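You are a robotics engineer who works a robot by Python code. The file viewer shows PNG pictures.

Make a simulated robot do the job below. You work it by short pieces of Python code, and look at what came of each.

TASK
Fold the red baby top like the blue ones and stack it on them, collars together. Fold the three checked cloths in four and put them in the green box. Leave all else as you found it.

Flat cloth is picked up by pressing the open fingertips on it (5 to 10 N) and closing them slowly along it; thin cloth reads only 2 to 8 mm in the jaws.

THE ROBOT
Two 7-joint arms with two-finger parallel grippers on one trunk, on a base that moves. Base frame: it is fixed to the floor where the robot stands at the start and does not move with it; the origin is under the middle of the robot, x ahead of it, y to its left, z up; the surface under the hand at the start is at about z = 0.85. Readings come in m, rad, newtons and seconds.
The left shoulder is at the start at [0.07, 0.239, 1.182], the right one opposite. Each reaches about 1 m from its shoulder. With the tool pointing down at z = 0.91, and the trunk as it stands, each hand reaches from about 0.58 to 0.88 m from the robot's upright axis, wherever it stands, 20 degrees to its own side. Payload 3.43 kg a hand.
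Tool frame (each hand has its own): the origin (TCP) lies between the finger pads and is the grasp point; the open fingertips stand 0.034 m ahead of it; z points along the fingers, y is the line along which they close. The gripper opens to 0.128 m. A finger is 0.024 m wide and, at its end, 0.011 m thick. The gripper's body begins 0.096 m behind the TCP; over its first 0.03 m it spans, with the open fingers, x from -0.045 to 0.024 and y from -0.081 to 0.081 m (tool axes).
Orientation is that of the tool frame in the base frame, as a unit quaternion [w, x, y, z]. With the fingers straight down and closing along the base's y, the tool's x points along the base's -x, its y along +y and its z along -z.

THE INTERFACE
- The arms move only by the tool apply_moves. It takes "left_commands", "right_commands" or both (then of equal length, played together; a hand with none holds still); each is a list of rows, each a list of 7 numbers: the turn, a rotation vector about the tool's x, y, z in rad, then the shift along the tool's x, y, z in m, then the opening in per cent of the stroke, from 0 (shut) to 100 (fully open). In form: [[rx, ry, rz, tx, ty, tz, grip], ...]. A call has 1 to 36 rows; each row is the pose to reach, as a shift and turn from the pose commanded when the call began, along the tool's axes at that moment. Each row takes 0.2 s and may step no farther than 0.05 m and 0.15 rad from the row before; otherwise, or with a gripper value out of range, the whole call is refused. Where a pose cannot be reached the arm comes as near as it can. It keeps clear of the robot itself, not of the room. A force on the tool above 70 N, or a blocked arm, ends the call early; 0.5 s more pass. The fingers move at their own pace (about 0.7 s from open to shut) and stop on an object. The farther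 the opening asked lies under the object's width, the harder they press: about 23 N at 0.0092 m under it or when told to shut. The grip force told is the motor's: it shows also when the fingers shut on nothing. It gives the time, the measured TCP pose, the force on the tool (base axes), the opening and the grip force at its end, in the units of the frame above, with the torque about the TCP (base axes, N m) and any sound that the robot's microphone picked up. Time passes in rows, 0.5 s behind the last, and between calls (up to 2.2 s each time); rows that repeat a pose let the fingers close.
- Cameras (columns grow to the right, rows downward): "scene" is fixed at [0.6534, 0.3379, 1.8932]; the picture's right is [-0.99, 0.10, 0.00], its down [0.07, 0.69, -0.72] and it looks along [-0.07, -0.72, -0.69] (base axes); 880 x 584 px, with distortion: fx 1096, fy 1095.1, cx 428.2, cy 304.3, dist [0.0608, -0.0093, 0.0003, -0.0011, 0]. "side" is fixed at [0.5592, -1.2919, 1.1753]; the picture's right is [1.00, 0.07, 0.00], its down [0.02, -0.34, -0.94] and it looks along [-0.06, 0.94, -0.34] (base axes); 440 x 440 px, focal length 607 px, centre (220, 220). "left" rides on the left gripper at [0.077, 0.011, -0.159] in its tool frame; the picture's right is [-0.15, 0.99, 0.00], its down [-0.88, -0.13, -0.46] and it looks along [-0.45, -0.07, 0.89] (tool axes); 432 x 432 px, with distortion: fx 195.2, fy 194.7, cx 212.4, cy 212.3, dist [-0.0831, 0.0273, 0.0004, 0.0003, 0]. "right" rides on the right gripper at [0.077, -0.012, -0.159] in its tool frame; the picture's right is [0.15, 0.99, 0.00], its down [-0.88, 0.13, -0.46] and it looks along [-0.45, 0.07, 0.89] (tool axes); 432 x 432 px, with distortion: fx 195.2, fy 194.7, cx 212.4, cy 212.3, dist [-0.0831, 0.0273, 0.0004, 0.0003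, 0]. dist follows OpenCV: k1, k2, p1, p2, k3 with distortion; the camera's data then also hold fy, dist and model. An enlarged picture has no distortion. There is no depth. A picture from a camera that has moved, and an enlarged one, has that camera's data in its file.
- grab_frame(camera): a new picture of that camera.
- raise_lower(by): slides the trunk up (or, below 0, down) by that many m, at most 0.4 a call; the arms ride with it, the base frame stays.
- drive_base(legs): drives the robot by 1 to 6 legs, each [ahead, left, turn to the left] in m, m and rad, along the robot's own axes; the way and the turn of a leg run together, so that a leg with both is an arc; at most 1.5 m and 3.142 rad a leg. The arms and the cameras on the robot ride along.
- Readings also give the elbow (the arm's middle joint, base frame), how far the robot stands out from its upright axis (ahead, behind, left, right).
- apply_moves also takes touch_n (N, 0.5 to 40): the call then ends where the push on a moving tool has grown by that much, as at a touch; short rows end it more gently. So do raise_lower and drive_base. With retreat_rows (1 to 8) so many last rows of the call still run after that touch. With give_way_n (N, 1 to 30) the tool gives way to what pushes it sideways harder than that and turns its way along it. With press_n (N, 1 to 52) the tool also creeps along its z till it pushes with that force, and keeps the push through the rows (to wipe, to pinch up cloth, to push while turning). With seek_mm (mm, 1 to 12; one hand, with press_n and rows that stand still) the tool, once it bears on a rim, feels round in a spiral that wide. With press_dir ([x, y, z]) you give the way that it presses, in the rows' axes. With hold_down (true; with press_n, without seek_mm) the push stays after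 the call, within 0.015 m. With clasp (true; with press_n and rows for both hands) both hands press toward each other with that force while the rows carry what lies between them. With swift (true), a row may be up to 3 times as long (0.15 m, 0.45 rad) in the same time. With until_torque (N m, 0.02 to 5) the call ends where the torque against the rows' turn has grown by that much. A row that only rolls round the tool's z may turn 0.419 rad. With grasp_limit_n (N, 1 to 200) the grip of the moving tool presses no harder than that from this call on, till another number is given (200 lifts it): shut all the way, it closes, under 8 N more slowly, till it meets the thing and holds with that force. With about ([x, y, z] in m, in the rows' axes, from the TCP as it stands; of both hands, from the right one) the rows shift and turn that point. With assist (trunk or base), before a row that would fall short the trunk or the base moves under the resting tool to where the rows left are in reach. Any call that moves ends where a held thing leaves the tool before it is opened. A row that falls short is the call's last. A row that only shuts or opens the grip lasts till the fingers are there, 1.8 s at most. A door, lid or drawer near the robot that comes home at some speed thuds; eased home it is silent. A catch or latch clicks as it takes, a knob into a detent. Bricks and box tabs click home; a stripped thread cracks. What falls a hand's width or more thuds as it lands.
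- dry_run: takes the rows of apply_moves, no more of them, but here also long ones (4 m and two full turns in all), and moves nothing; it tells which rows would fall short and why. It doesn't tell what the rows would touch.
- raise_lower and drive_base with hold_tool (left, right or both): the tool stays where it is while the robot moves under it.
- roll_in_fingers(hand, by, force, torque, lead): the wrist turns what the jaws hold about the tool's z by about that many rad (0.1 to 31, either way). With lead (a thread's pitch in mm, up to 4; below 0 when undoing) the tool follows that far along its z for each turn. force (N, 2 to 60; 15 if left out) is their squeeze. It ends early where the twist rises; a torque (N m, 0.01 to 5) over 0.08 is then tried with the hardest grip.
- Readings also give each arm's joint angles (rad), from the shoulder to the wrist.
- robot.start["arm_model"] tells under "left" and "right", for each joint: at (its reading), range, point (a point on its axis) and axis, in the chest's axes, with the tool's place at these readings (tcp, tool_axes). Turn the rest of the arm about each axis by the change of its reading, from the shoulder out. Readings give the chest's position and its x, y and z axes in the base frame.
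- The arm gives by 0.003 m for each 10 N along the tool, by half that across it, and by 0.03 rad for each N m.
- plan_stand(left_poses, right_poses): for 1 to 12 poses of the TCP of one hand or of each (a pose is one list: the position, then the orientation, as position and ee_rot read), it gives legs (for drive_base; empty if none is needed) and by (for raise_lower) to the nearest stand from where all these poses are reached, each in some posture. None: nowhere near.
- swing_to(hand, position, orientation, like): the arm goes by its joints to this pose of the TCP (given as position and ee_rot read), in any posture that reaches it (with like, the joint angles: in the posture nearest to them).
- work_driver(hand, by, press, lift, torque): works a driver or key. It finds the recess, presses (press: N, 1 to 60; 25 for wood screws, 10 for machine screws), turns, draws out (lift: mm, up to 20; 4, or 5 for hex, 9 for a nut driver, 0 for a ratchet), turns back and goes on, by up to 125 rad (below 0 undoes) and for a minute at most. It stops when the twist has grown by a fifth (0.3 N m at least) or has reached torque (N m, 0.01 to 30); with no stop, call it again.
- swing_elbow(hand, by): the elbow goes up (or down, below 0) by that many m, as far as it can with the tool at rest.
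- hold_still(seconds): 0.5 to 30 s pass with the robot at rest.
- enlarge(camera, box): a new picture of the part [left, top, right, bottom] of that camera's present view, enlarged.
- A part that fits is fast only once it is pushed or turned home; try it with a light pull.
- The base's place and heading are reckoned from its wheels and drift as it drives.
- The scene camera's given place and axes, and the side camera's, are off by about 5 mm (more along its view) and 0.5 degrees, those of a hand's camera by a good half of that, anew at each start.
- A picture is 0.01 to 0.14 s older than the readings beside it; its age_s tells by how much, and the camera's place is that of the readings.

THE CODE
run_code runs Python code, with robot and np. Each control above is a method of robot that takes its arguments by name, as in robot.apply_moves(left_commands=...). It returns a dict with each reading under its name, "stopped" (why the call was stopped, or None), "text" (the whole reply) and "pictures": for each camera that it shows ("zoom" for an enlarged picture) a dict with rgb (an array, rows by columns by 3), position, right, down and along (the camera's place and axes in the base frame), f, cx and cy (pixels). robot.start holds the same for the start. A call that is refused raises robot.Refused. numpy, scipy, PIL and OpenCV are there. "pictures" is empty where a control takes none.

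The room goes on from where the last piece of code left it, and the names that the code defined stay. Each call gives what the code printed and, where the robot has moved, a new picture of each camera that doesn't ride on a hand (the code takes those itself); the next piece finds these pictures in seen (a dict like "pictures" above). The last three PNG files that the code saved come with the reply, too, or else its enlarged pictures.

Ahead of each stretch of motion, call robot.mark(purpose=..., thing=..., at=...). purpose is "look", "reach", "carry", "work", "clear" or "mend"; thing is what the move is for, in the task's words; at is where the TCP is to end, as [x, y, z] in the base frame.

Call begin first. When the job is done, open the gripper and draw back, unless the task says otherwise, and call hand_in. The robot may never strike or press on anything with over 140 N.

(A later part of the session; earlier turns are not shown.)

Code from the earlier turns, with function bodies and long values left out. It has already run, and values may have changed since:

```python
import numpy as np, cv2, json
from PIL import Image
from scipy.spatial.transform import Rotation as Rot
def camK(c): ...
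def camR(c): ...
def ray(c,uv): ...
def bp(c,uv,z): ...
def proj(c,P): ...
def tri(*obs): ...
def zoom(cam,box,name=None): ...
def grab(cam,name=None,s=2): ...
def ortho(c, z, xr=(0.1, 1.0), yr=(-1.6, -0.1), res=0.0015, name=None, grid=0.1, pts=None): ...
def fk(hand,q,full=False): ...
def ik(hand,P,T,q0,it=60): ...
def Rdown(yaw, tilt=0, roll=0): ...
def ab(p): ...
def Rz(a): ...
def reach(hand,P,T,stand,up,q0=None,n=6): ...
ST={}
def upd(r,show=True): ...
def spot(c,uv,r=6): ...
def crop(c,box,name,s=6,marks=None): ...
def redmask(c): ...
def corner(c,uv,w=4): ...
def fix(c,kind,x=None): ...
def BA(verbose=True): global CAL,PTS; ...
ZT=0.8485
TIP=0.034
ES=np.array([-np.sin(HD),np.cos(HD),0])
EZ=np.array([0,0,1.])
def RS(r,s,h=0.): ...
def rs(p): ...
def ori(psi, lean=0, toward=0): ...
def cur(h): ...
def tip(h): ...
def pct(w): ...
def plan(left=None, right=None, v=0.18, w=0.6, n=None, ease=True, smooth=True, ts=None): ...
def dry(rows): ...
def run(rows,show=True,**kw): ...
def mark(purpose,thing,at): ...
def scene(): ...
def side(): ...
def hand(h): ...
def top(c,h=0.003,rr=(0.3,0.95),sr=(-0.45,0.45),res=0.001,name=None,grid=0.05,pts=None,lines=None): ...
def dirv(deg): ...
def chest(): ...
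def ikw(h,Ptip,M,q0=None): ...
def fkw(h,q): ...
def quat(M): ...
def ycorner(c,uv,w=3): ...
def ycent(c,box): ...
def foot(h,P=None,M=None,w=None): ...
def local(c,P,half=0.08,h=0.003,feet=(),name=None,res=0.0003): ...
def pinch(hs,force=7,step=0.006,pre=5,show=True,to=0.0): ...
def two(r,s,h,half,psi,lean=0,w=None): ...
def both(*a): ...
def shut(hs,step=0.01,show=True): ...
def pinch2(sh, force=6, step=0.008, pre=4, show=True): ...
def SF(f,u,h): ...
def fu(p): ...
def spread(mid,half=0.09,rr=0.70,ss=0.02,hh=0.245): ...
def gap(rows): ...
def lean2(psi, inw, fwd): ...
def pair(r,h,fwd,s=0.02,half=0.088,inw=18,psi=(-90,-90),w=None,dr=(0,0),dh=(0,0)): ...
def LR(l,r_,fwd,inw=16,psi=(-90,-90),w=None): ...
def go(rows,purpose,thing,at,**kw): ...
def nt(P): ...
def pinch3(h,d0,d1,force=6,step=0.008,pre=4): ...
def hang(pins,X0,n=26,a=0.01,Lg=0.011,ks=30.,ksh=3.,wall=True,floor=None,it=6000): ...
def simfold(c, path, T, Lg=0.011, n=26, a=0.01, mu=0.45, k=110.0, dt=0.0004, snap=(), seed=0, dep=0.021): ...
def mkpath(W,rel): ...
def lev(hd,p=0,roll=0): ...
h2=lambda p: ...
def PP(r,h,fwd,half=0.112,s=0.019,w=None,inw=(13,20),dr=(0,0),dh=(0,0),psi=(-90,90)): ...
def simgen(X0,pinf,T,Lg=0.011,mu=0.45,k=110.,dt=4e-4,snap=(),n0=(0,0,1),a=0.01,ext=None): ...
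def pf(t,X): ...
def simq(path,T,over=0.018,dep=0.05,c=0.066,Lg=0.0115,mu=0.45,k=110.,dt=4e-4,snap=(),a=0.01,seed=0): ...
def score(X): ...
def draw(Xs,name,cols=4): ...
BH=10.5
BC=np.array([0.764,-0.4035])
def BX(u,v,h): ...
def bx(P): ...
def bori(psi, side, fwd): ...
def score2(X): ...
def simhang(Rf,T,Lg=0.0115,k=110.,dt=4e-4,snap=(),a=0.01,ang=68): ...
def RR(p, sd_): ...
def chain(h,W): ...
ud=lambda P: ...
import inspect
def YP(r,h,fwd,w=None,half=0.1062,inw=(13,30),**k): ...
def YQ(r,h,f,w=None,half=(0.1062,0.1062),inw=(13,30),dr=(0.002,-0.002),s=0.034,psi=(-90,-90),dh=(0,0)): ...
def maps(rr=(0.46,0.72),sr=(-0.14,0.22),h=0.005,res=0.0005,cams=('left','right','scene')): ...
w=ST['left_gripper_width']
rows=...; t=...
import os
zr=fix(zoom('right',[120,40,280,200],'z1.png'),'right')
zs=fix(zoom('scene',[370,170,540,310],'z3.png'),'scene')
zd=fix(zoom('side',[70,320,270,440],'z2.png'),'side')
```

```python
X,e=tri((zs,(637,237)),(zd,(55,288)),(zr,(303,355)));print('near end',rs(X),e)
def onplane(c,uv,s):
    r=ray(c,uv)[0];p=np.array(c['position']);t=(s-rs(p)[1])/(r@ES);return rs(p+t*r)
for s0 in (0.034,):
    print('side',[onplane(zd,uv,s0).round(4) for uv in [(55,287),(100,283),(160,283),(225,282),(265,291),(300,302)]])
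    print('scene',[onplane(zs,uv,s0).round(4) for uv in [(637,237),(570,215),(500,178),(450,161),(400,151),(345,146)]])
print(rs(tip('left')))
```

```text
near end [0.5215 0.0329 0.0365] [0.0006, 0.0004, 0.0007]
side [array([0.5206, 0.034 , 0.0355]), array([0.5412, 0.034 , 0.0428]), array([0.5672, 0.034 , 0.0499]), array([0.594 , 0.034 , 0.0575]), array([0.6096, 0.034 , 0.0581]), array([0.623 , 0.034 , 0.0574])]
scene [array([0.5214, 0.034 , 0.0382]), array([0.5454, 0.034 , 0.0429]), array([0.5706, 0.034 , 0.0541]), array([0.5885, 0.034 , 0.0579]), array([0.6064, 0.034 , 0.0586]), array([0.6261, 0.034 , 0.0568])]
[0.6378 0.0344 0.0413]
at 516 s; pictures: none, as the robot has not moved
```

```python
G=RS(0.599,0.0335,0.022);Mg=lean2(180,0,32)
rows=plan(right=[(RS(0.560,0.031,0.074),lean2(179,0,31.5),0.068),(RS(0.590,0.0335,0.040),Mg,0.064),(G,Mg,0.058),(G+0.001*EZ,Mg,0.03),(G+0.002*EZ,Mg,0.0),(G+0.002*EZ,Mg,0.0)],ts=[0.8,0.55,0.45,0.5,0.6,0.3])
r=go(rows,'reach','yellow checked cloth',G)
zr=fix(zoom('right',[120,90,320,290],'z1.png'),'right');zs=fix(zoom('scene',[370,170,540,310],'z3.png'),'scene');zd=fix(zoom('side',[50,280,290,440],'z2.png'),'side')
```

```text
rows 18 | every row is in reach
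t 522.0 stop:None
  left [ 0.5518 -0.8998  0.9234] F [ 0.2 -0.1 -1.1] w 0.0039 gf 8.9 q [ 1.49  0.24 -1.78  1.32 -1.47  1.4   1.07]
  right [ 0.4928 -0.8798  0.9009] F [ 0.7  0.3 -1.4] w 0.0031 gf 23.3 q [ 1.49  0.15 -1.99  1.91 -2.36  1.38 -1.16]
  tip right [0.5984 0.0335 0.0236]
at 522 s; pictures: scene, side, z1.png, z3.png, z2.png
```

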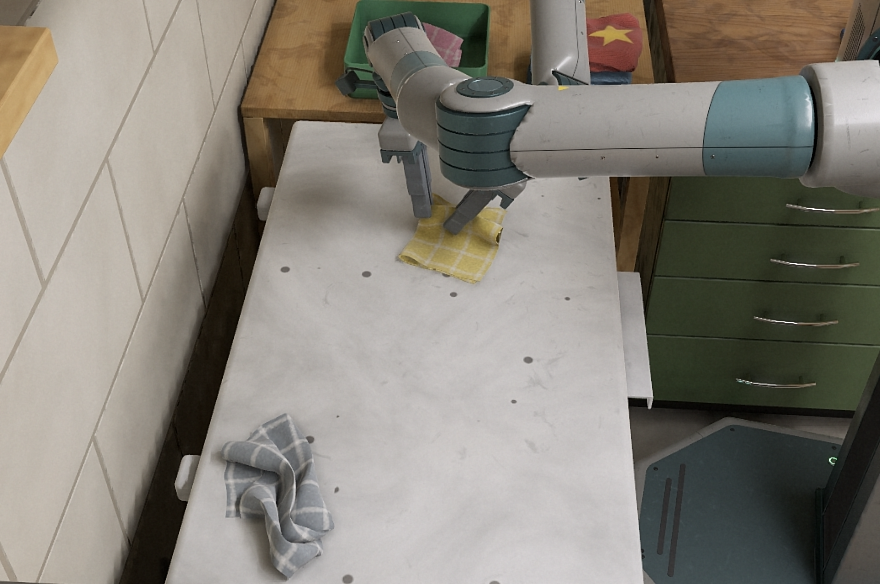

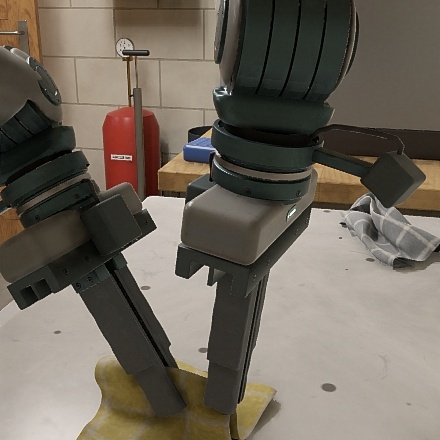

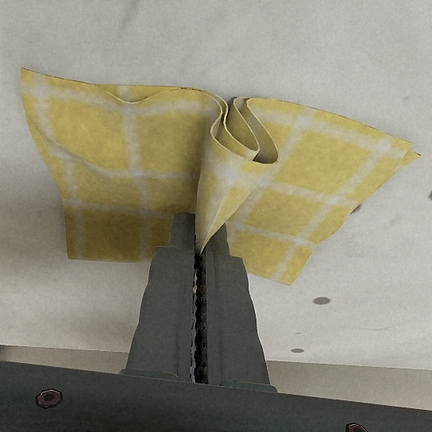

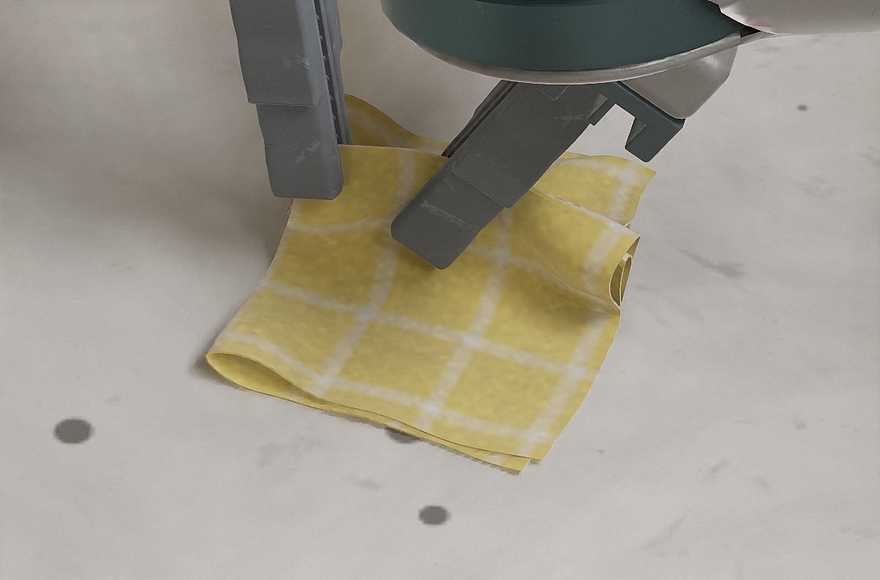

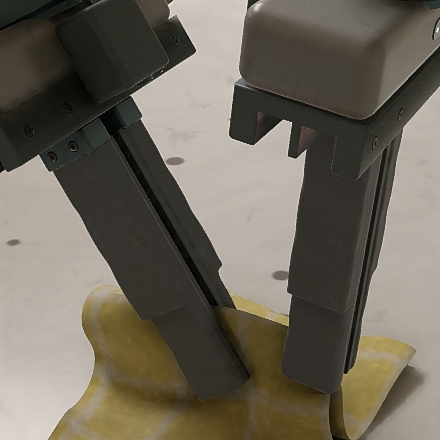

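```python
gs=fix(zoom('scene',[150,400,410,584],'z1.png'),'scene');gd=fix(zoom('side',[325,170,440,285],'z2.png'),'side')
top(gs,0.004,(0.58,0.82),(0.38,0.68),0.0004,'b.png',0.02)
```

```text
at 522 s; pictures: z1.png, z2.png, b.png
```

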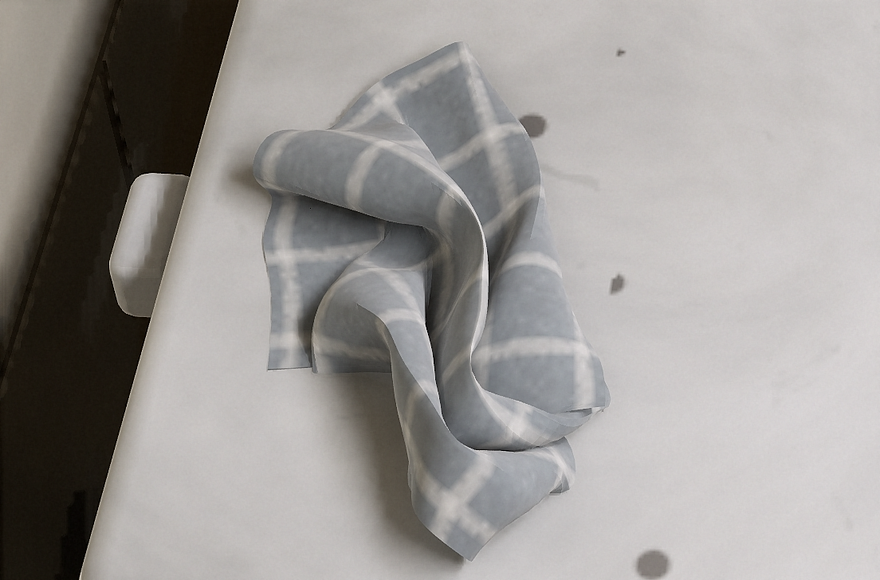

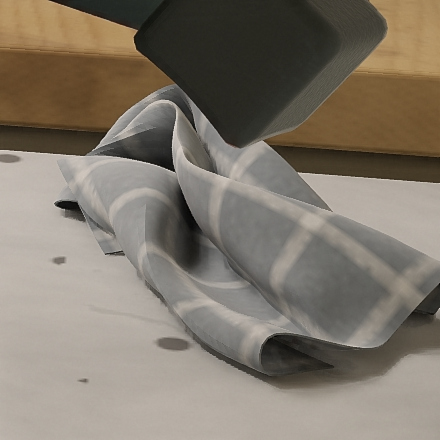

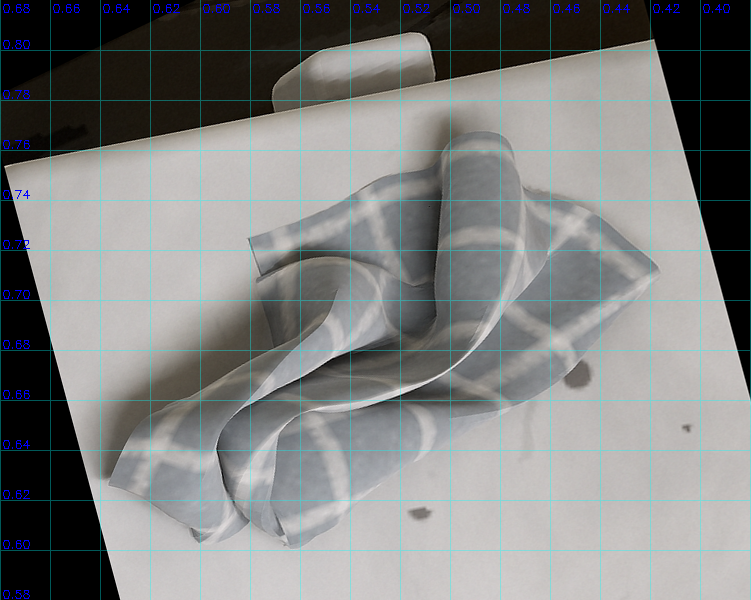

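```python
t=rs(tip('left'));g=rs(tip('right'))
rows=plan(left=[(RS(t[0]+0.001,t[1],t[2]+0.004),None,0.016),(RS(t[0]+0.010,t[1]+0.002,0.088),lean2(0,0,-8),0.02),(RS(0.655,0.14,0.135),lean2(2,0,-4),0.03),(RS(0.64,0.40,0.14),lean2(5,0,0),0.04),(RS(0.615,0.60,0.115),lean2(8,0,0),0.04)],
          right=[(RS(g[0],g[1],g[2]+0.0005),Mg,0),(RS(g[0],g[1],g[2]+0.004),Mg,0),(RS(g[0],g[1],g[2]+0.035),Mg,0),(RS(0.608,0.015,0.14),lean2(181,0,31),0),(RS(0.655,-0.10,0.19),lean2(185,0,29),0)],ts=[0.5,0.6,0.8,1.4,1.4])
r=go(rows,'carry','yellow checked cloth',RS(0.655,-0.10,0.19))
Rr_=hand('right');L=hand('left');S=scene()
Image.fromarray(np.hstack([cv2.resize(L['rgb'],(648,648)),cv2.resize(Rr_['rgb'],(648,648))])).save('b.png')
```

```text
rows 25 | every row is in reach
t 528.3 stop:None
  left [ 0.7123 -0.3558  0.997 ] F [-0.2 -1.3 -1.1] w 0.0398 gf 0.1 q [ 1.62  1.14 -1.77  1.3  -1.51  1.43  0.28]
  right [ 0.5046 -1.0248  1.0684] F [ 0.6  0.5 -2. ] w 0.0027 gf 22.8 q [ 1.79  0.51 -1.86  2.01 -1.99  1.31 -1.64]
  tip left [0.6135 0.6005 0.1145]
  tip right [ 0.6559 -0.0996  0.1901]
at 528 s; pictures: scene, side, b.png
```

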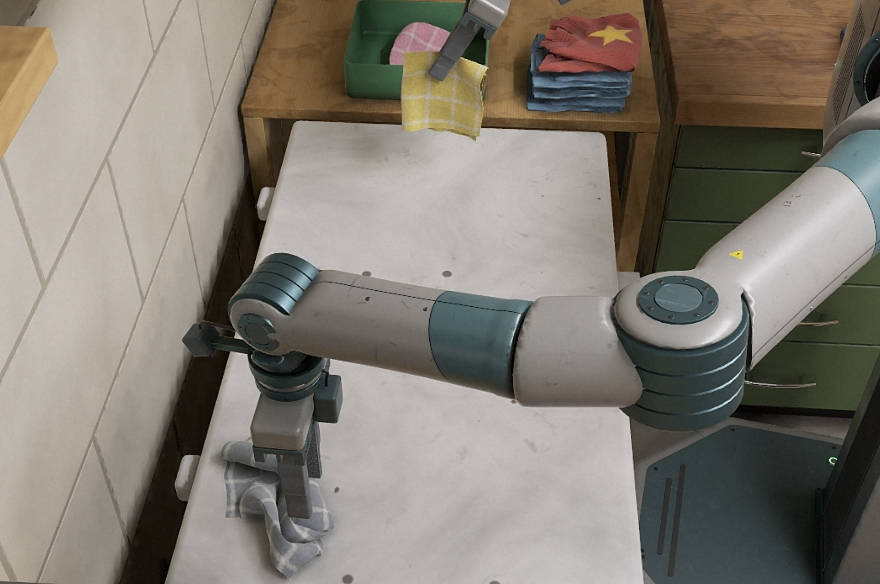

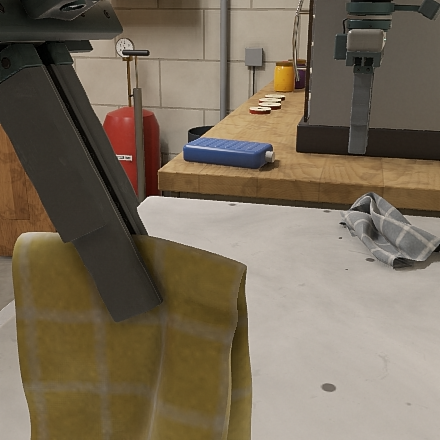

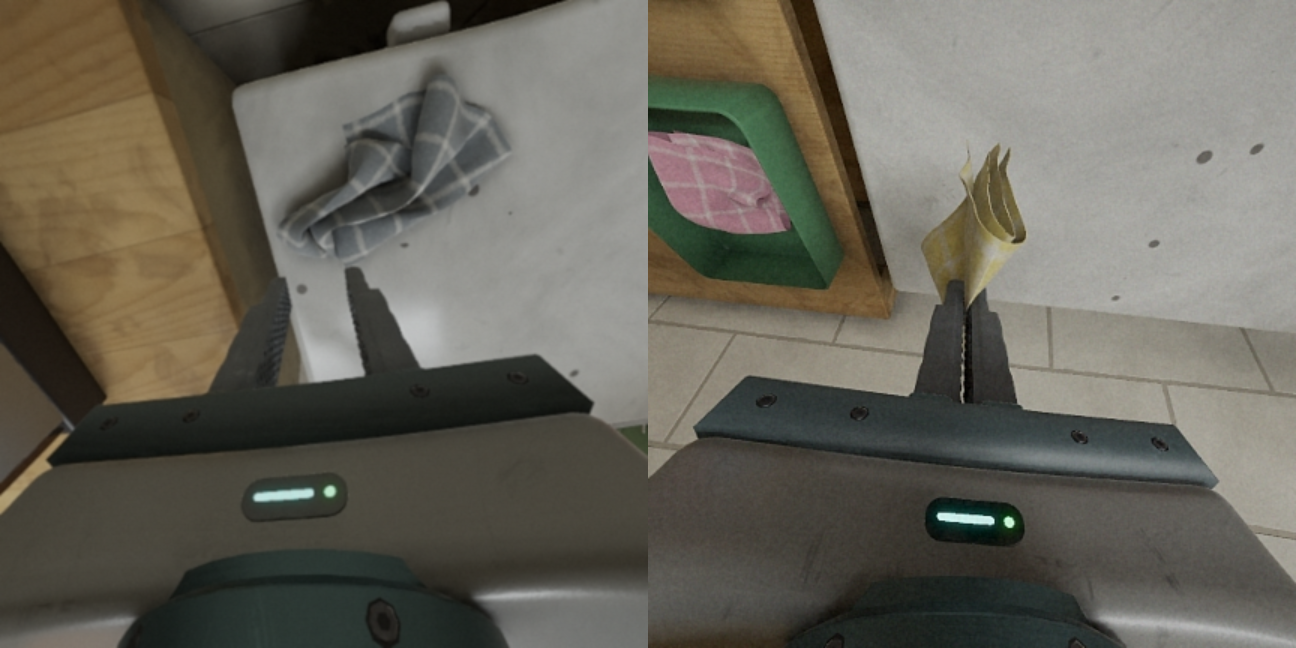

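```python
zr=fix(zoom('right',[150,80,280,210],'z1.png'),'right');zs=fix(zoom('scene',[330,0,550,146],'z3.png'),'scene');zd=fix(zoom('side',[0,180,280,440],'z2.png'),'side')
```

```text
at 528 s; pictures: z1.png, z3.png, z2.png
```

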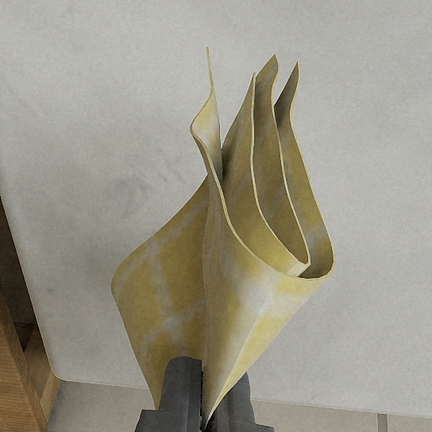

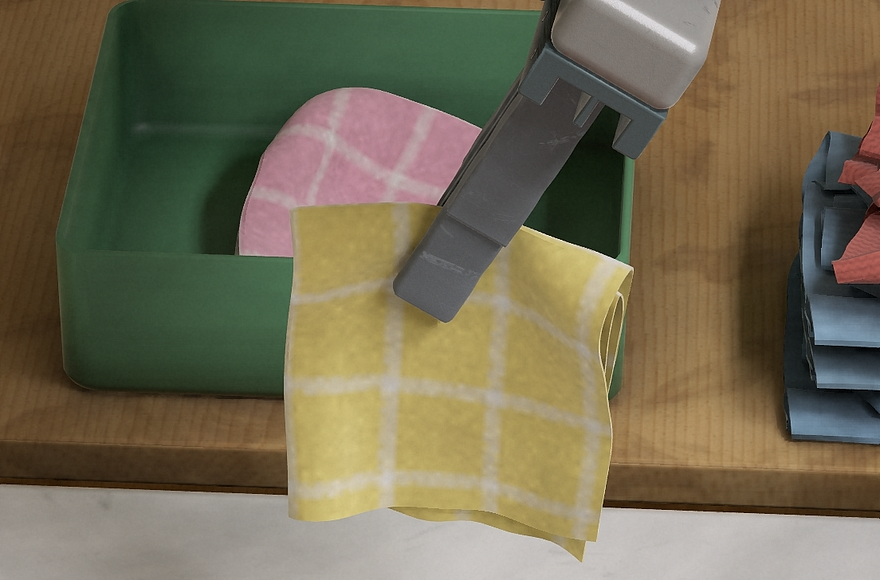

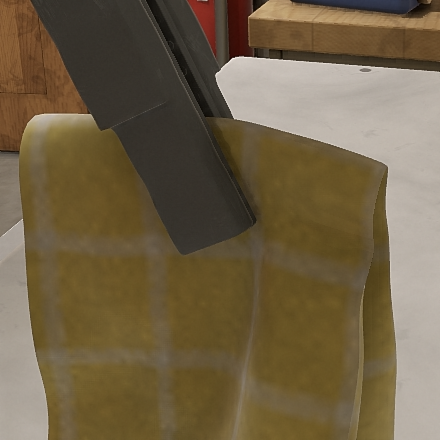

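```python
obs={'top near':[(zs,(633,268)),(zr,(327,272)),(zd,(28,120))],'top far':[(zs,(292,208)),(zd,(386,166))],'bn outer+':[(zs,(598,541)),(zr,(298,63))],'bn inner+':[(zs,(582,561)),(zr,(275,55))]}
PK={}
p,M=cur('right');T=tip('right')
for k,o in obs.items():
    X,e=tri(*o);PK[k]=X;print(k,rs(X),e,'tool',((X-T)@M).round(4))
print('far bottom on plane',[onplane(zs,(290,518),s0).round(3) for s0 in (-0.12,-0.10,-0.08)])
print([rs(bp(zr,(112,280),ZT+h)).round(3) for h in (0.1,0.12,0.15,0.2)],[rs(bp(zr,(207,47),ZT+h)).round(3) for h in (0.09,0.1,0.12)])
top(Rr_,0.012,(0.60,0.92),(-0.56,-0.24),0.0006,'t1.png',0.02);top(S,0.012,(0.60,0.92),(-0.56,-0.24),0.0006,'t2.png',0.02)
Image.fromarray(np.hstack([np.array(Image.open(f't{i}.png'))[:,:,:3] for i in (1,2)])).save('b.png')
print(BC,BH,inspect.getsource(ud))
```

```text
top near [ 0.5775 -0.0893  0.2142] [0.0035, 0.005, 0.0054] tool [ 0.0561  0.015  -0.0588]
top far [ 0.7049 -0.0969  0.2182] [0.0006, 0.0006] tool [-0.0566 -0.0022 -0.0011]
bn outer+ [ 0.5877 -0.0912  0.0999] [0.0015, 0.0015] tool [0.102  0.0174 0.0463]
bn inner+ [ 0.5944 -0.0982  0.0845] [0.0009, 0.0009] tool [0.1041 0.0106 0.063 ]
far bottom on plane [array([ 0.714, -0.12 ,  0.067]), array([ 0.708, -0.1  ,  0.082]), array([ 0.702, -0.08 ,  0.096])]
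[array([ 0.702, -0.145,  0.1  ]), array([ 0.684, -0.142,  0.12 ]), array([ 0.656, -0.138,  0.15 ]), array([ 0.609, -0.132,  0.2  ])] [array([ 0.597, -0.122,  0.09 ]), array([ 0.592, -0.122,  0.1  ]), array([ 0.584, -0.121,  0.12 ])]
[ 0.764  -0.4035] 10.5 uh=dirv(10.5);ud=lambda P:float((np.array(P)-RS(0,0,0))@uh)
at 528 s; pictures: t1.png, t2.png, b.png
```

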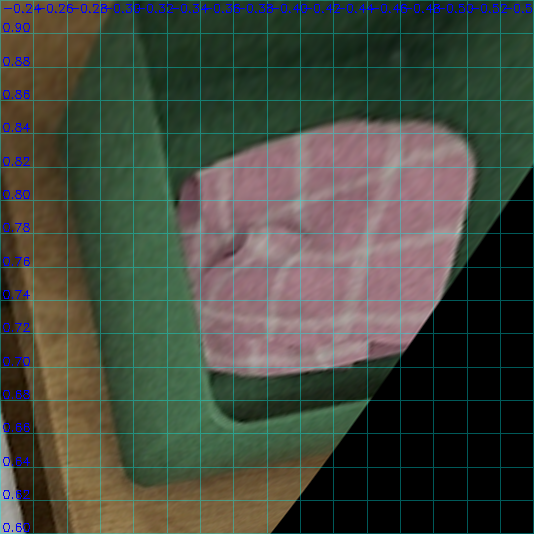

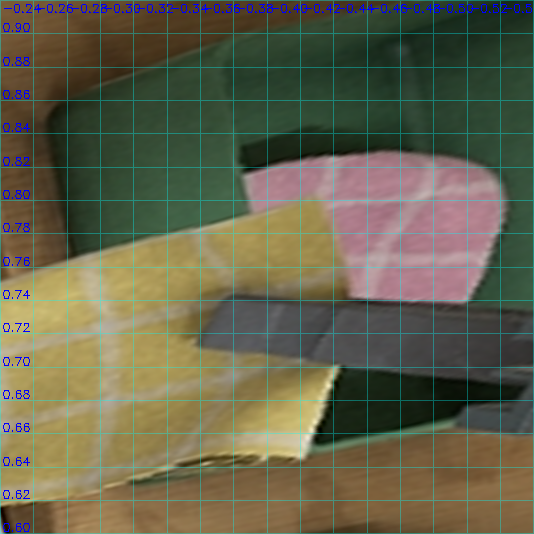

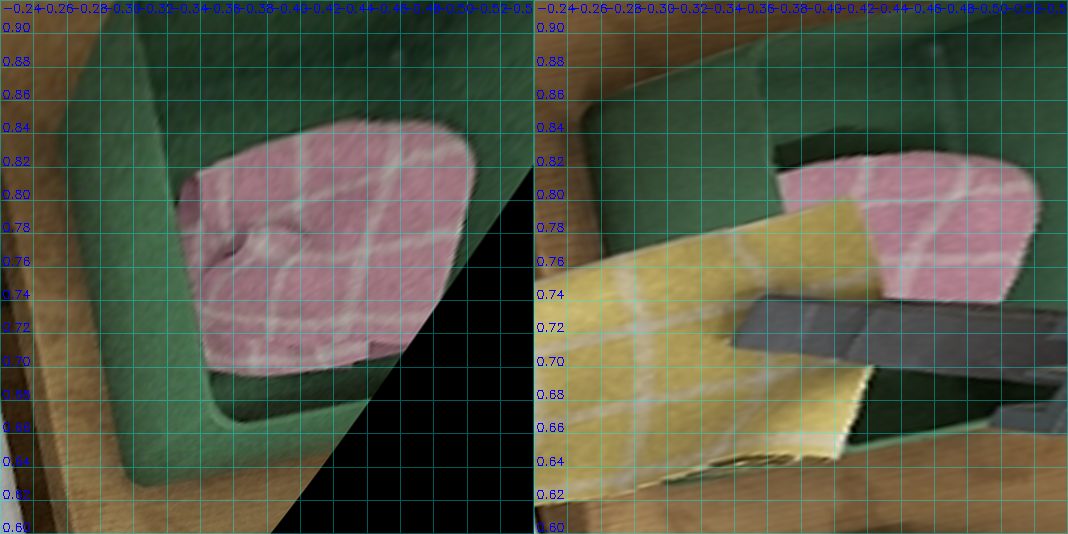

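```python
def grip_pts(w):
    P=[]
    for sg in (1,-1):
        for z,xw,th in [(0,.012,.011),(-.02,.012,.011),(-.04,.012,.011),(-.041,.015,.018),(-.06,.015,.019),(-.08,.015,.02),(-.10,.015,.021),(-.115,.015,.022),(-.13,.015,.023)]:
            for x in (-xw,xw):
                for y in (w/2,w/2+th): P.append([x,sg*y,z])
    for z in (-.13,-.16,-.19):
        for x in np.linspace(-.045,.024,4):
            for y in np.linspace(-.081,.081,11): P.append([x,y,z])
    for x in (.06,.09,.12):
        for y in (-.035,0,.035):
            for z in (-.175,-.2,-.225): P.append([x,y,z])
    return np.array(P)
def poses(rows,h):
    p,M=cur(h);a=np.array(rows[h+'_commands']);Mi=M@Rot.from_rotvec(a[:,:3]).as_matrix();C=p+a[:,3:6]@M.T
    return C+TIP*Mi[:,:,2],Mi,a[:,6]*0.00128
def boxclear(rows,h='right'):
    a=np.radians(BH);o=[]
    for T,Mi,w in zip(*poses(rows,h)):
        q=rs(T+grip_pts(w)@Mi.T);d=q[:,:2]-BC;u=d@[np.cos(a),np.sin(a)];v=d@[-np.sin(a),np.cos(a)]
        du=np.abs(u)-0.115;dv=np.abs(v)-0.106
        dw=np.where((du<0)&(dv<0),np.minimum(-du,-dv),np.hypot(np.maximum(du,0),np.maximum(dv,0)))
        db=np.hypot(dw,np.maximum(q[:,2]-0.073,0)).min()
        ds=np.linalg.norm(np.maximum(np.abs(q-[0.48,-0.415,0.05])-[0.11,0.11,0.06],0),axis=1).min()
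        o.append((db,ds))
    o=np.array(o);print('box',o[:,0].round(3));print('stack',o[:,1].min().round(3))
u0=0.012
W=[(BX(u0-0.02,0.14,0.197),bori(178,0,28),0),(BX(u0,0.0,0.188),bori(180,-4,28),0),(BX(u0,-0.046,0.16),bori(180,-9,28),0),(BX(u0,-0.044,0.133),bori(180,-13,28),0),(BX(u0,-0.017,0.107),bori(180,-22,28),0),(BX(u0,0.012,0.072),bori(180,-30,28),0),(BX(u0,0.026,0.040),bori(180,-34,28),0)]
rows=plan(right=W,ts=[1.0,0.9,0.6,0.45,0.55,0.6,0.6]);boxclear(rows);d=dry(rows)
print(bx(tip('right')) if 'bx' in globals() else '')
```

```text
box [0.219 0.195 0.168 0.145 0.128 0.119 0.118 0.12  0.13  0.142 0.132 0.114
 0.099 0.089 0.08  0.074 0.076 0.082 0.087 0.071 0.058 0.05  0.04  0.032
 0.028]
stack 0.0
rows 25 | every row is in reach
[-0.0509  0.3185  0.1901]
at 528 s; pictures: scene, side
```

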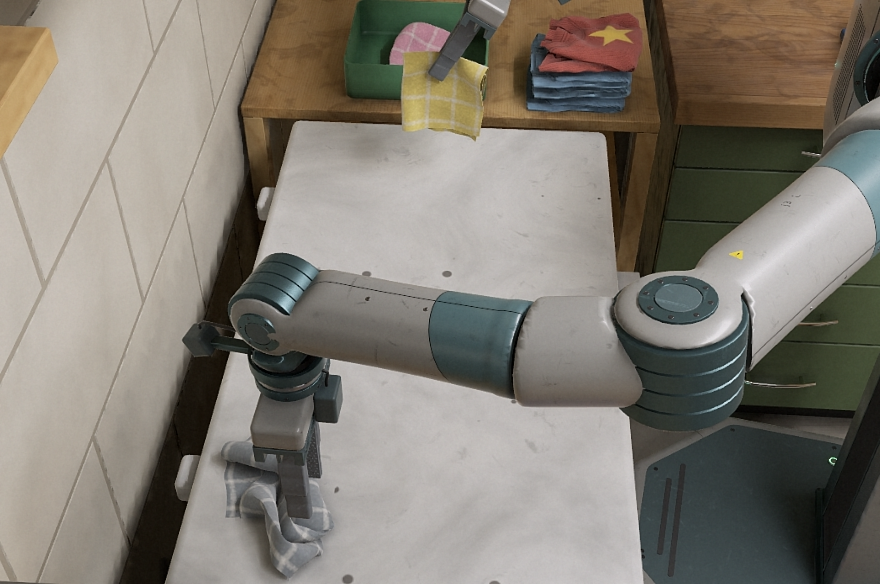

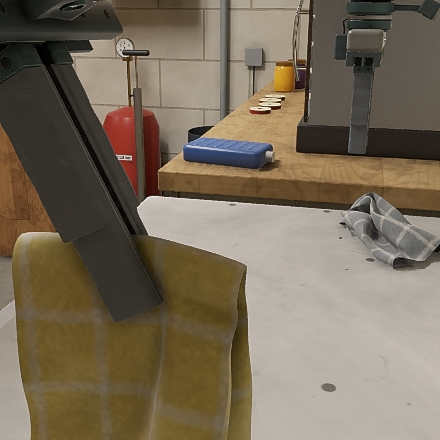

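```python
u0=0.021
def mkW(f,u0): return [(BX(u0-0.025,0.14,0.197),bori(178,0,f+3),0),(BX(u0,0.0,0.188),bori(180,-4,f+1),0),(BX(u0,-0.046,0.16),bori(180,-9,f),0),(BX(u0,-0.044,0.133),bori(180,-13,f),0),(BX(u0,-0.017,0.107),bori(180,-21,f),0),(BX(u0,0.012,0.072),bori(180,-28,f-1),0),(BX(u0,0.026,0.040),bori(180,-32,f-2),0)]
rows=plan(right=mkW(23,u0),ts=[1.0,0.9,0.6,0.45,0.55,0.6,0.6]);boxclear(rows);d=dry(rows)
T,Mi,w=poses(rows,'right');q=rs(T[-1]+np.array([[x,y,z] for x in (.066,.11) for y in (-.035,.012) for z in (-.19,-.23)])@Mi[-1].T);print(q.round(3))
top(S,0.09,(0.32,0.66),(-0.56,-0.24),0.0006,'b.png',0.02)
```

```text
box [0.219 0.195 0.168 0.145 0.129 0.12  0.118 0.12  0.13  0.142 0.133 0.114
 0.1   0.09  0.08  0.075 0.077 0.083 0.087 0.081 0.067 0.054 0.043 0.034
 0.03 ]
stack 0.014
rows 25 | every row is in reach
[[ 0.643 -0.347  0.189]
 [ 0.625 -0.33   0.221]
 [ 0.636 -0.308  0.164]
 [ 0.618 -0.291  0.196]
 [ 0.604 -0.363  0.176]
 [ 0.586 -0.346  0.207]
 [ 0.597 -0.323  0.151]
 [ 0.579 -0.306  0.182]]
at 528 s; pictures: scene, side, b.png
```

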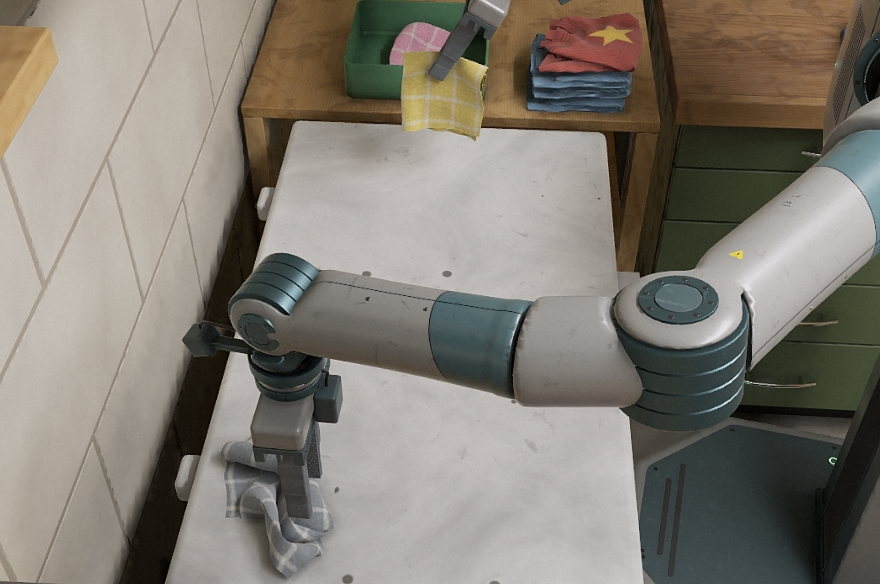

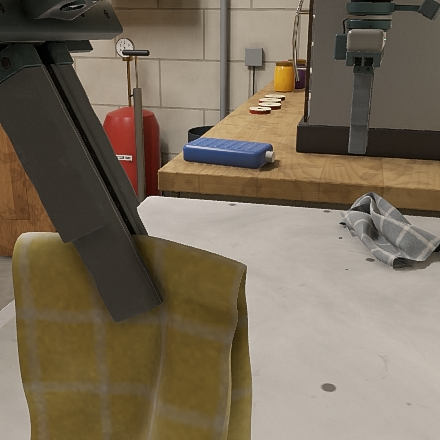

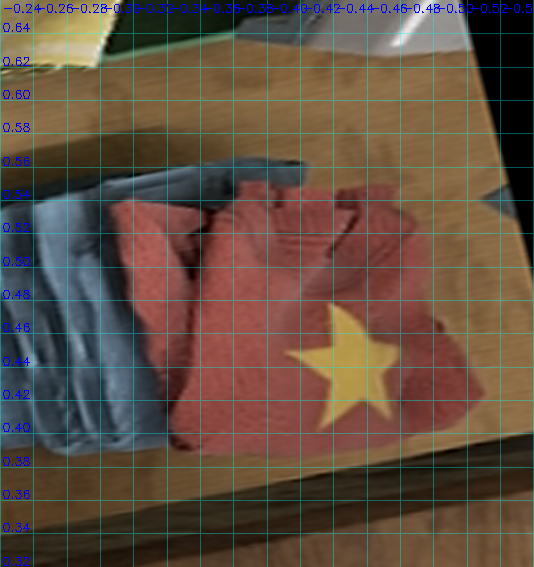

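```python
u0=0.018
rows=plan(right=mkW(25,u0),ts=[1.0,0.9,0.6,0.45,0.55,0.6,0.6]);boxclear(rows)
r=go(rows,'carry','yellow checked cloth',BX(u0,0.026,0.04))
zr=fix(zoom('right',[100,50,340,290],'z1.png'),'right');zs=fix(zoom('scene',[330,0,520,126],'z3.png'),'scene');zd=side()
```

```text
box [0.219 0.195 0.168 0.145 0.128 0.119 0.118 0.12  0.13  0.142 0.133 0.114
 0.099 0.089 0.08  0.074 0.076 0.083 0.089 0.079 0.066 0.054 0.043 0.034
 0.03 ]
stack 0.008
rows 25 | every row is in reach
t 533.8 stop:None
  left [ 0.7124 -0.3558  0.997 ] F [-0.6 -1.1 -0.8] w 0.0398 gf 0.1 q [ 1.62  1.14 -1.77  1.3  -1.51  1.43  0.28]
  right [ 0.5335 -1.3119  0.9156] F [ 0.8  0.4 -0.9] w 0.0027 gf 23.1 q [ 1.58  0.63 -2.1   1.52 -2.28  1.18 -2.22]
  tip right [ 0.7783 -0.3746  0.0407]
at 534 s; pictures: scene, side, z1.png, z3.png
```

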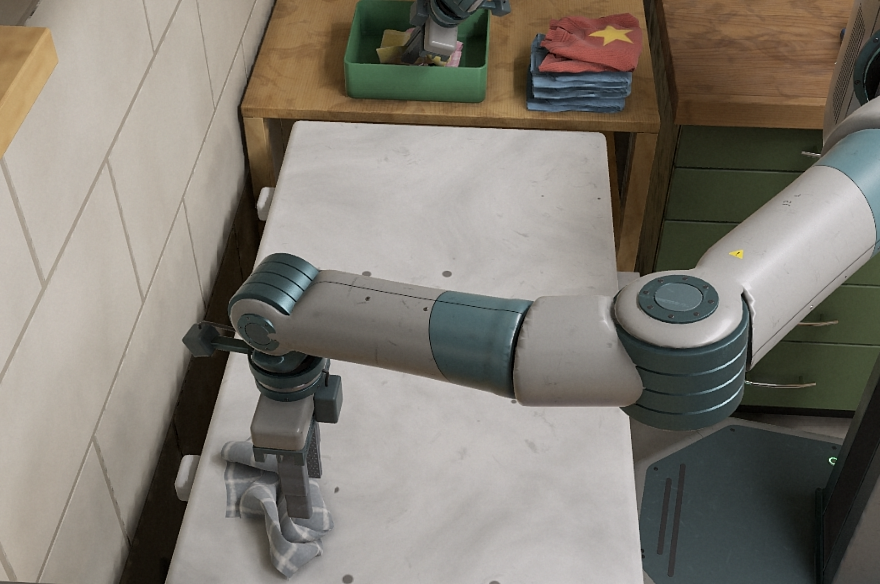

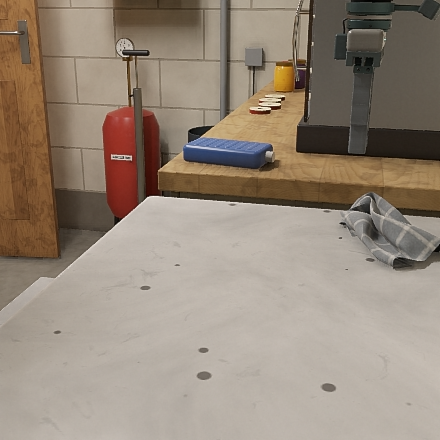

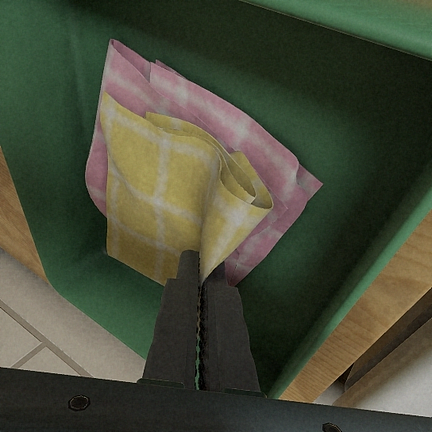

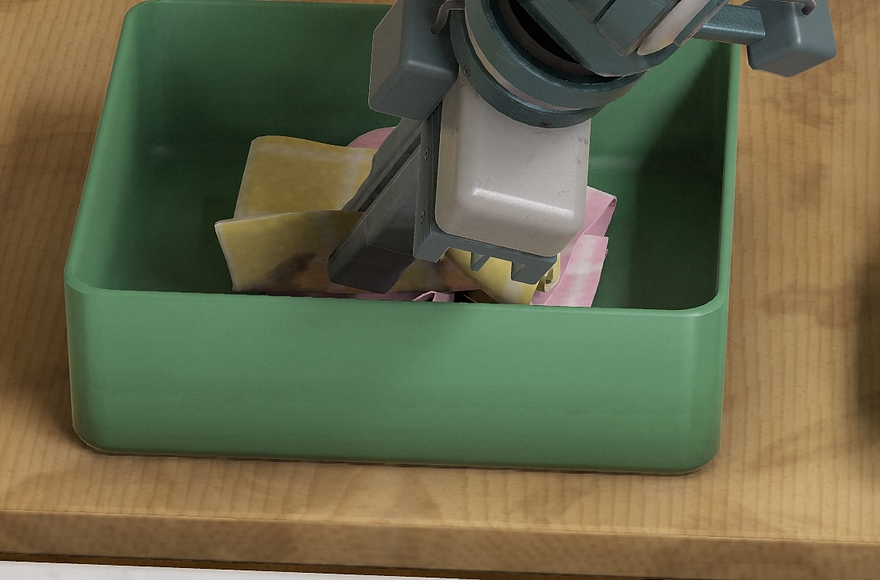

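```python
z1=fix(zoom('right',[150,90,225,165],'z1.png'),'right');z2=fix(zoom('right',[195,105,270,180],'z2.png'),'right');z3=fix(zoom('scene',[395,30,485,90],'z3.png'),'scene')
Image.fromarray(np.hstack([cv2.resize(np.array(Image.open(f'z{i}.png'))[:,:,:3],(750,750),interpolation=cv2.INTER_CUBIC) for i in (1,2)])).save('b.png')
```

```text
at 534 s; pictures: z2.png, z3.png, b.png
```

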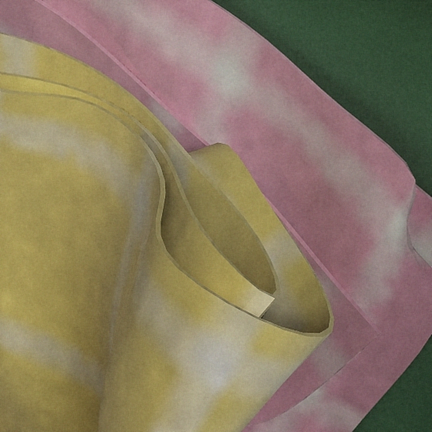

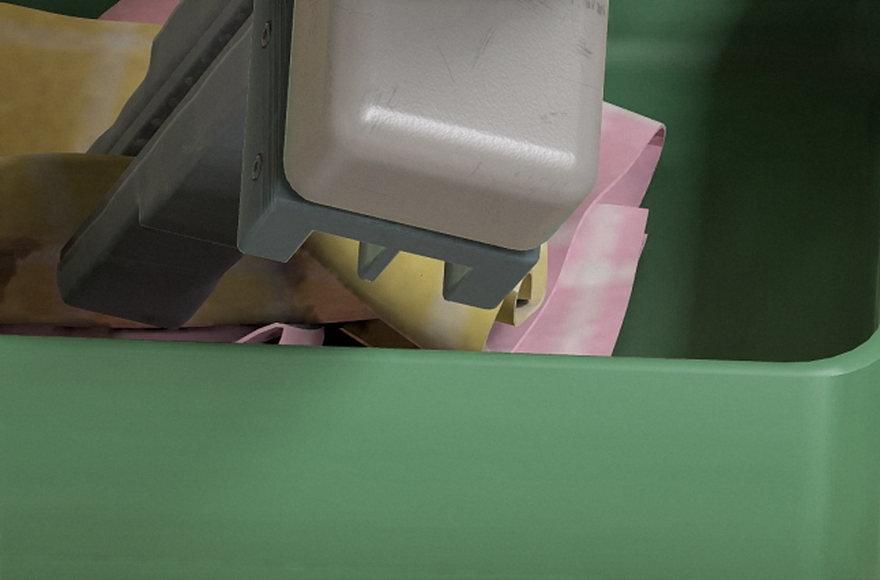

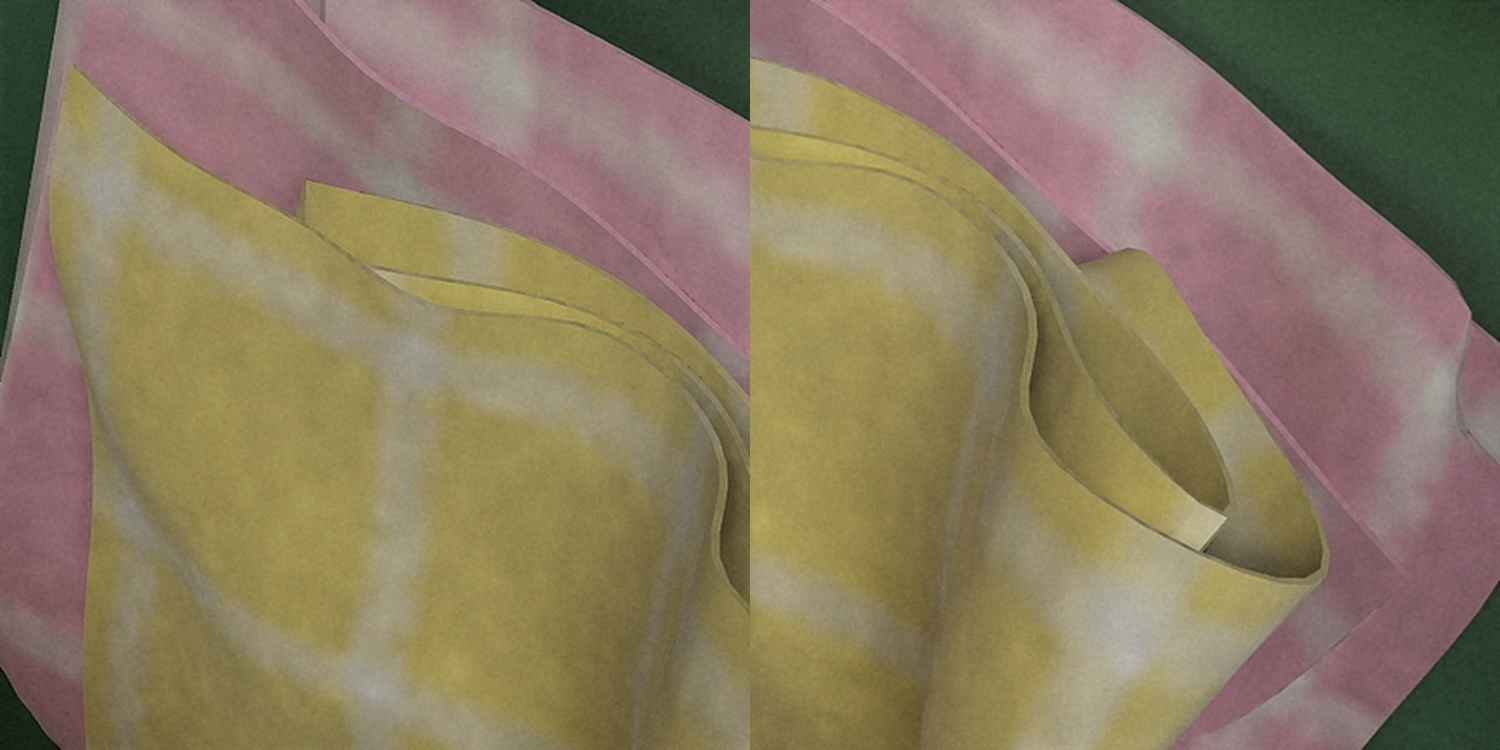

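```python
k=432/750
def bxp(c,uv,h): return bx(bp(c,uv,ZT+h)).round(3)
print('cam',bx(np.array(z2['position'])))
for nm,c,uv in [('ridge',z2,((1325-750)*k,560*k)),('bend4',z2,((1135-750)*k,250*k)),('cont4',z2,((1085-750)*k,265*k)),('line4',z2,((1240-750)*k,430*k)),('c3',z1,(305*k,182*k)),('c1',z1,(73*k,66*k)),('pink edge',z2,((1100-750)*k,240*k))]:
    print(nm,[bxp(c,uv,h) for h in (0.015,0.025,0.04,0.055)])
P=bp(z2,((1135-750)*k,250*k),ZT+0.022)
for nm,d_ in [('+u',dirv(BH)),('-v',-dirv(BH+90)),('+h',EZ)]: print(nm,((proj(z2,P+0.01*d_)-proj(z2,P))/k).round())
```

```text
cam [-0.1289  0.096   0.1699]
ridge [array([-0.026,  0.051,  0.015]), array([-0.033,  0.054,  0.025]), array([-0.043,  0.058,  0.04 ]), array([-0.053,  0.062,  0.055])]
bend4 [array([-0.046,  0.023,  0.015]), array([-0.052,  0.028,  0.025]), array([-0.06 ,  0.035,  0.04 ]), array([-0.068,  0.042,  0.055])]
cont4 [array([-0.043,  0.019,  0.015]), array([-0.048,  0.024,  0.025]), array([-0.057,  0.031,  0.04 ]), array([-0.065,  0.039,  0.055])]
line4 [array([-0.035,  0.038,  0.015]), array([-0.041,  0.042,  0.025]), array([-0.05 ,  0.048,  0.04 ]), array([-0.059,  0.053,  0.055])]
c3 [array([-0.044, -0.041,  0.015]), array([-0.049, -0.032,  0.025]), array([-0.057, -0.019,  0.04 ]), array([-0.066, -0.006,  0.055])]
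c1 [array([-0.044, -0.075,  0.015]), array([-0.05 , -0.064,  0.025]), array([-0.058, -0.048,  0.04 ]), array([-0.066, -0.031,  0.055])]
pink edge [array([-0.046,  0.02 ,  0.015]), array([-0.051,  0.024,  0.025]), array([-0.059,  0.032,  0.04 ]), array([-0.067,  0.039,  0.055])]
+u [-24. 104.]
-v [-93. -44.]
+h [-60.  38.]
at 534 s; pictures: none, as the robot has not moved
```

```python
z3=fix(zoom('scene',[395,30,485,90],'z3.png'),'scene')
acc=np.mean([fix(zoom('scene',[395,30,485,90],'z3.png'),'scene')['rgb'].astype(float) for _ in range(3)],0)
c=acc[200:380,180:620];c=255*(c/255)**0.5
Image.fromarray(cv2.resize(c.clip(0,255).astype(np.uint8),None,fx=3,fy=3,interpolation=cv2.INTER_CUBIC)).save('b.png')
for uv in [(340,322),(400,345),(280,330),(520,290),(545,250)]: print(uv,[bxp(z3,uv,h) for h in (0.015,0.03,0.045)])
```

```text
(340, 322) [array([-0.018,  0.005,  0.015]), array([-0.02 ,  0.029,  0.03 ]), array([-0.022,  0.054,  0.045])]
(400, 345) [array([-0.029,  0.012,  0.015]), array([-0.031,  0.036,  0.03 ]), array([-0.033,  0.061,  0.045])]
(280, 330) [array([-0.007,  0.008,  0.015]), array([-0.009,  0.033,  0.03 ]), array([-0.011,  0.057,  0.045])]
(520, 290) [array([-0.05 , -0.009,  0.015]), array([-0.051,  0.016,  0.03 ]), array([-0.052,  0.041,  0.045])]
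(545, 250) [array([-0.053, -0.023,  0.015]), array([-0.055,  0.002,  0.03 ]), array([-0.056,  0.027,  0.045])]
at 534 s; pictures: z3.png, b.png
```

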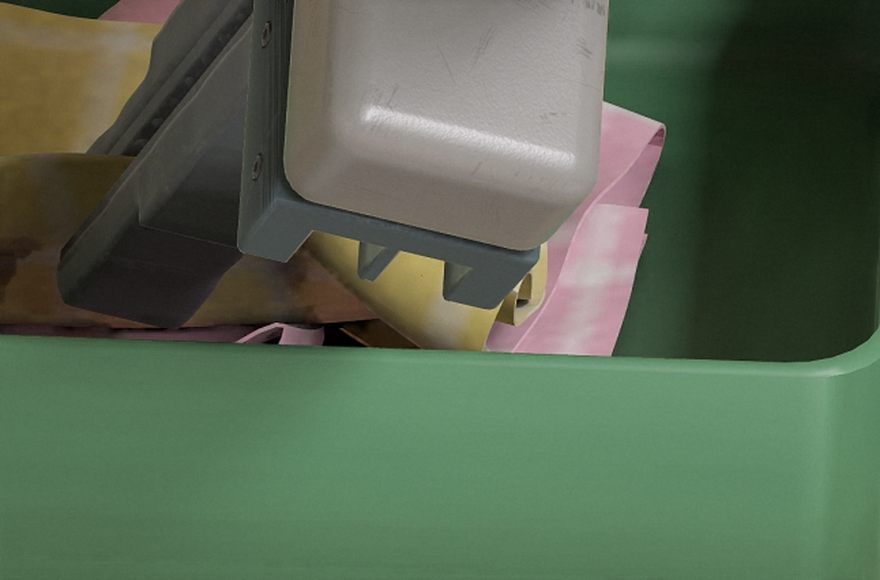

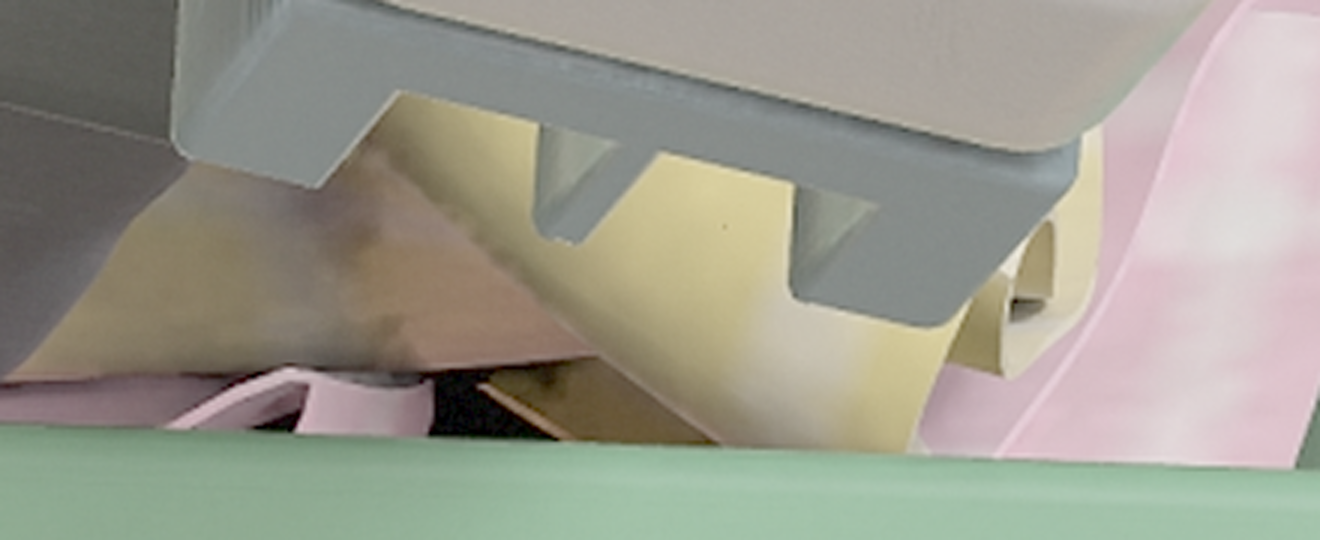

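```python
W=[(BX(u0,0.008,0.085),bori(180,-28,24),0),(BX(u0,-0.02,0.15),bori(180,-22,25),0),(BX(u0,-0.065,0.186),bori(180,-20,25),0)]
rows=plan(right=W,ts=[0.6,0.6,0.6]);boxclear(rows)
r=go(rows,'mend','yellow checked cloth',W[-1][0])
Rr_=hand('right');zr=fix(zoom('right',[130,60,300,230],'z1.png'),'right')
Image.fromarray(np.hstack([cv2.resize(Rr_['rgb'],(750,750),interpolation=cv2.INTER_CUBIC),cv2.resize(zr['rgb'],(750,750),interpolation=cv2.INTER_CUBIC)])).save('b.png')
```

```text
box [0.035 0.046 0.06  0.075 0.092 0.102 0.106 0.109 0.112 0.115 0.115]
stack 0.013
rows 11 | every row is in reach
t 537.9 stop:None
  left [ 0.7122 -0.3563  0.9973] F [-0.5 -0.9 -1.1] w 0.0398 gf 0.1 q [ 1.62  1.14 -1.77  1.3  -1.51  1.43  0.28]
  right [ 0.5167 -1.4062  1.0636] F [ 0.9 -0.3 -1.2] w 0.0027 gf 22.7 q [ 1.81  0.87 -2.    1.47 -1.92  1.09 -2.66]
  tip right [ 0.7934 -0.4631  0.1861]
at 538 s; pictures: scene, side, z1.png, b.png
```

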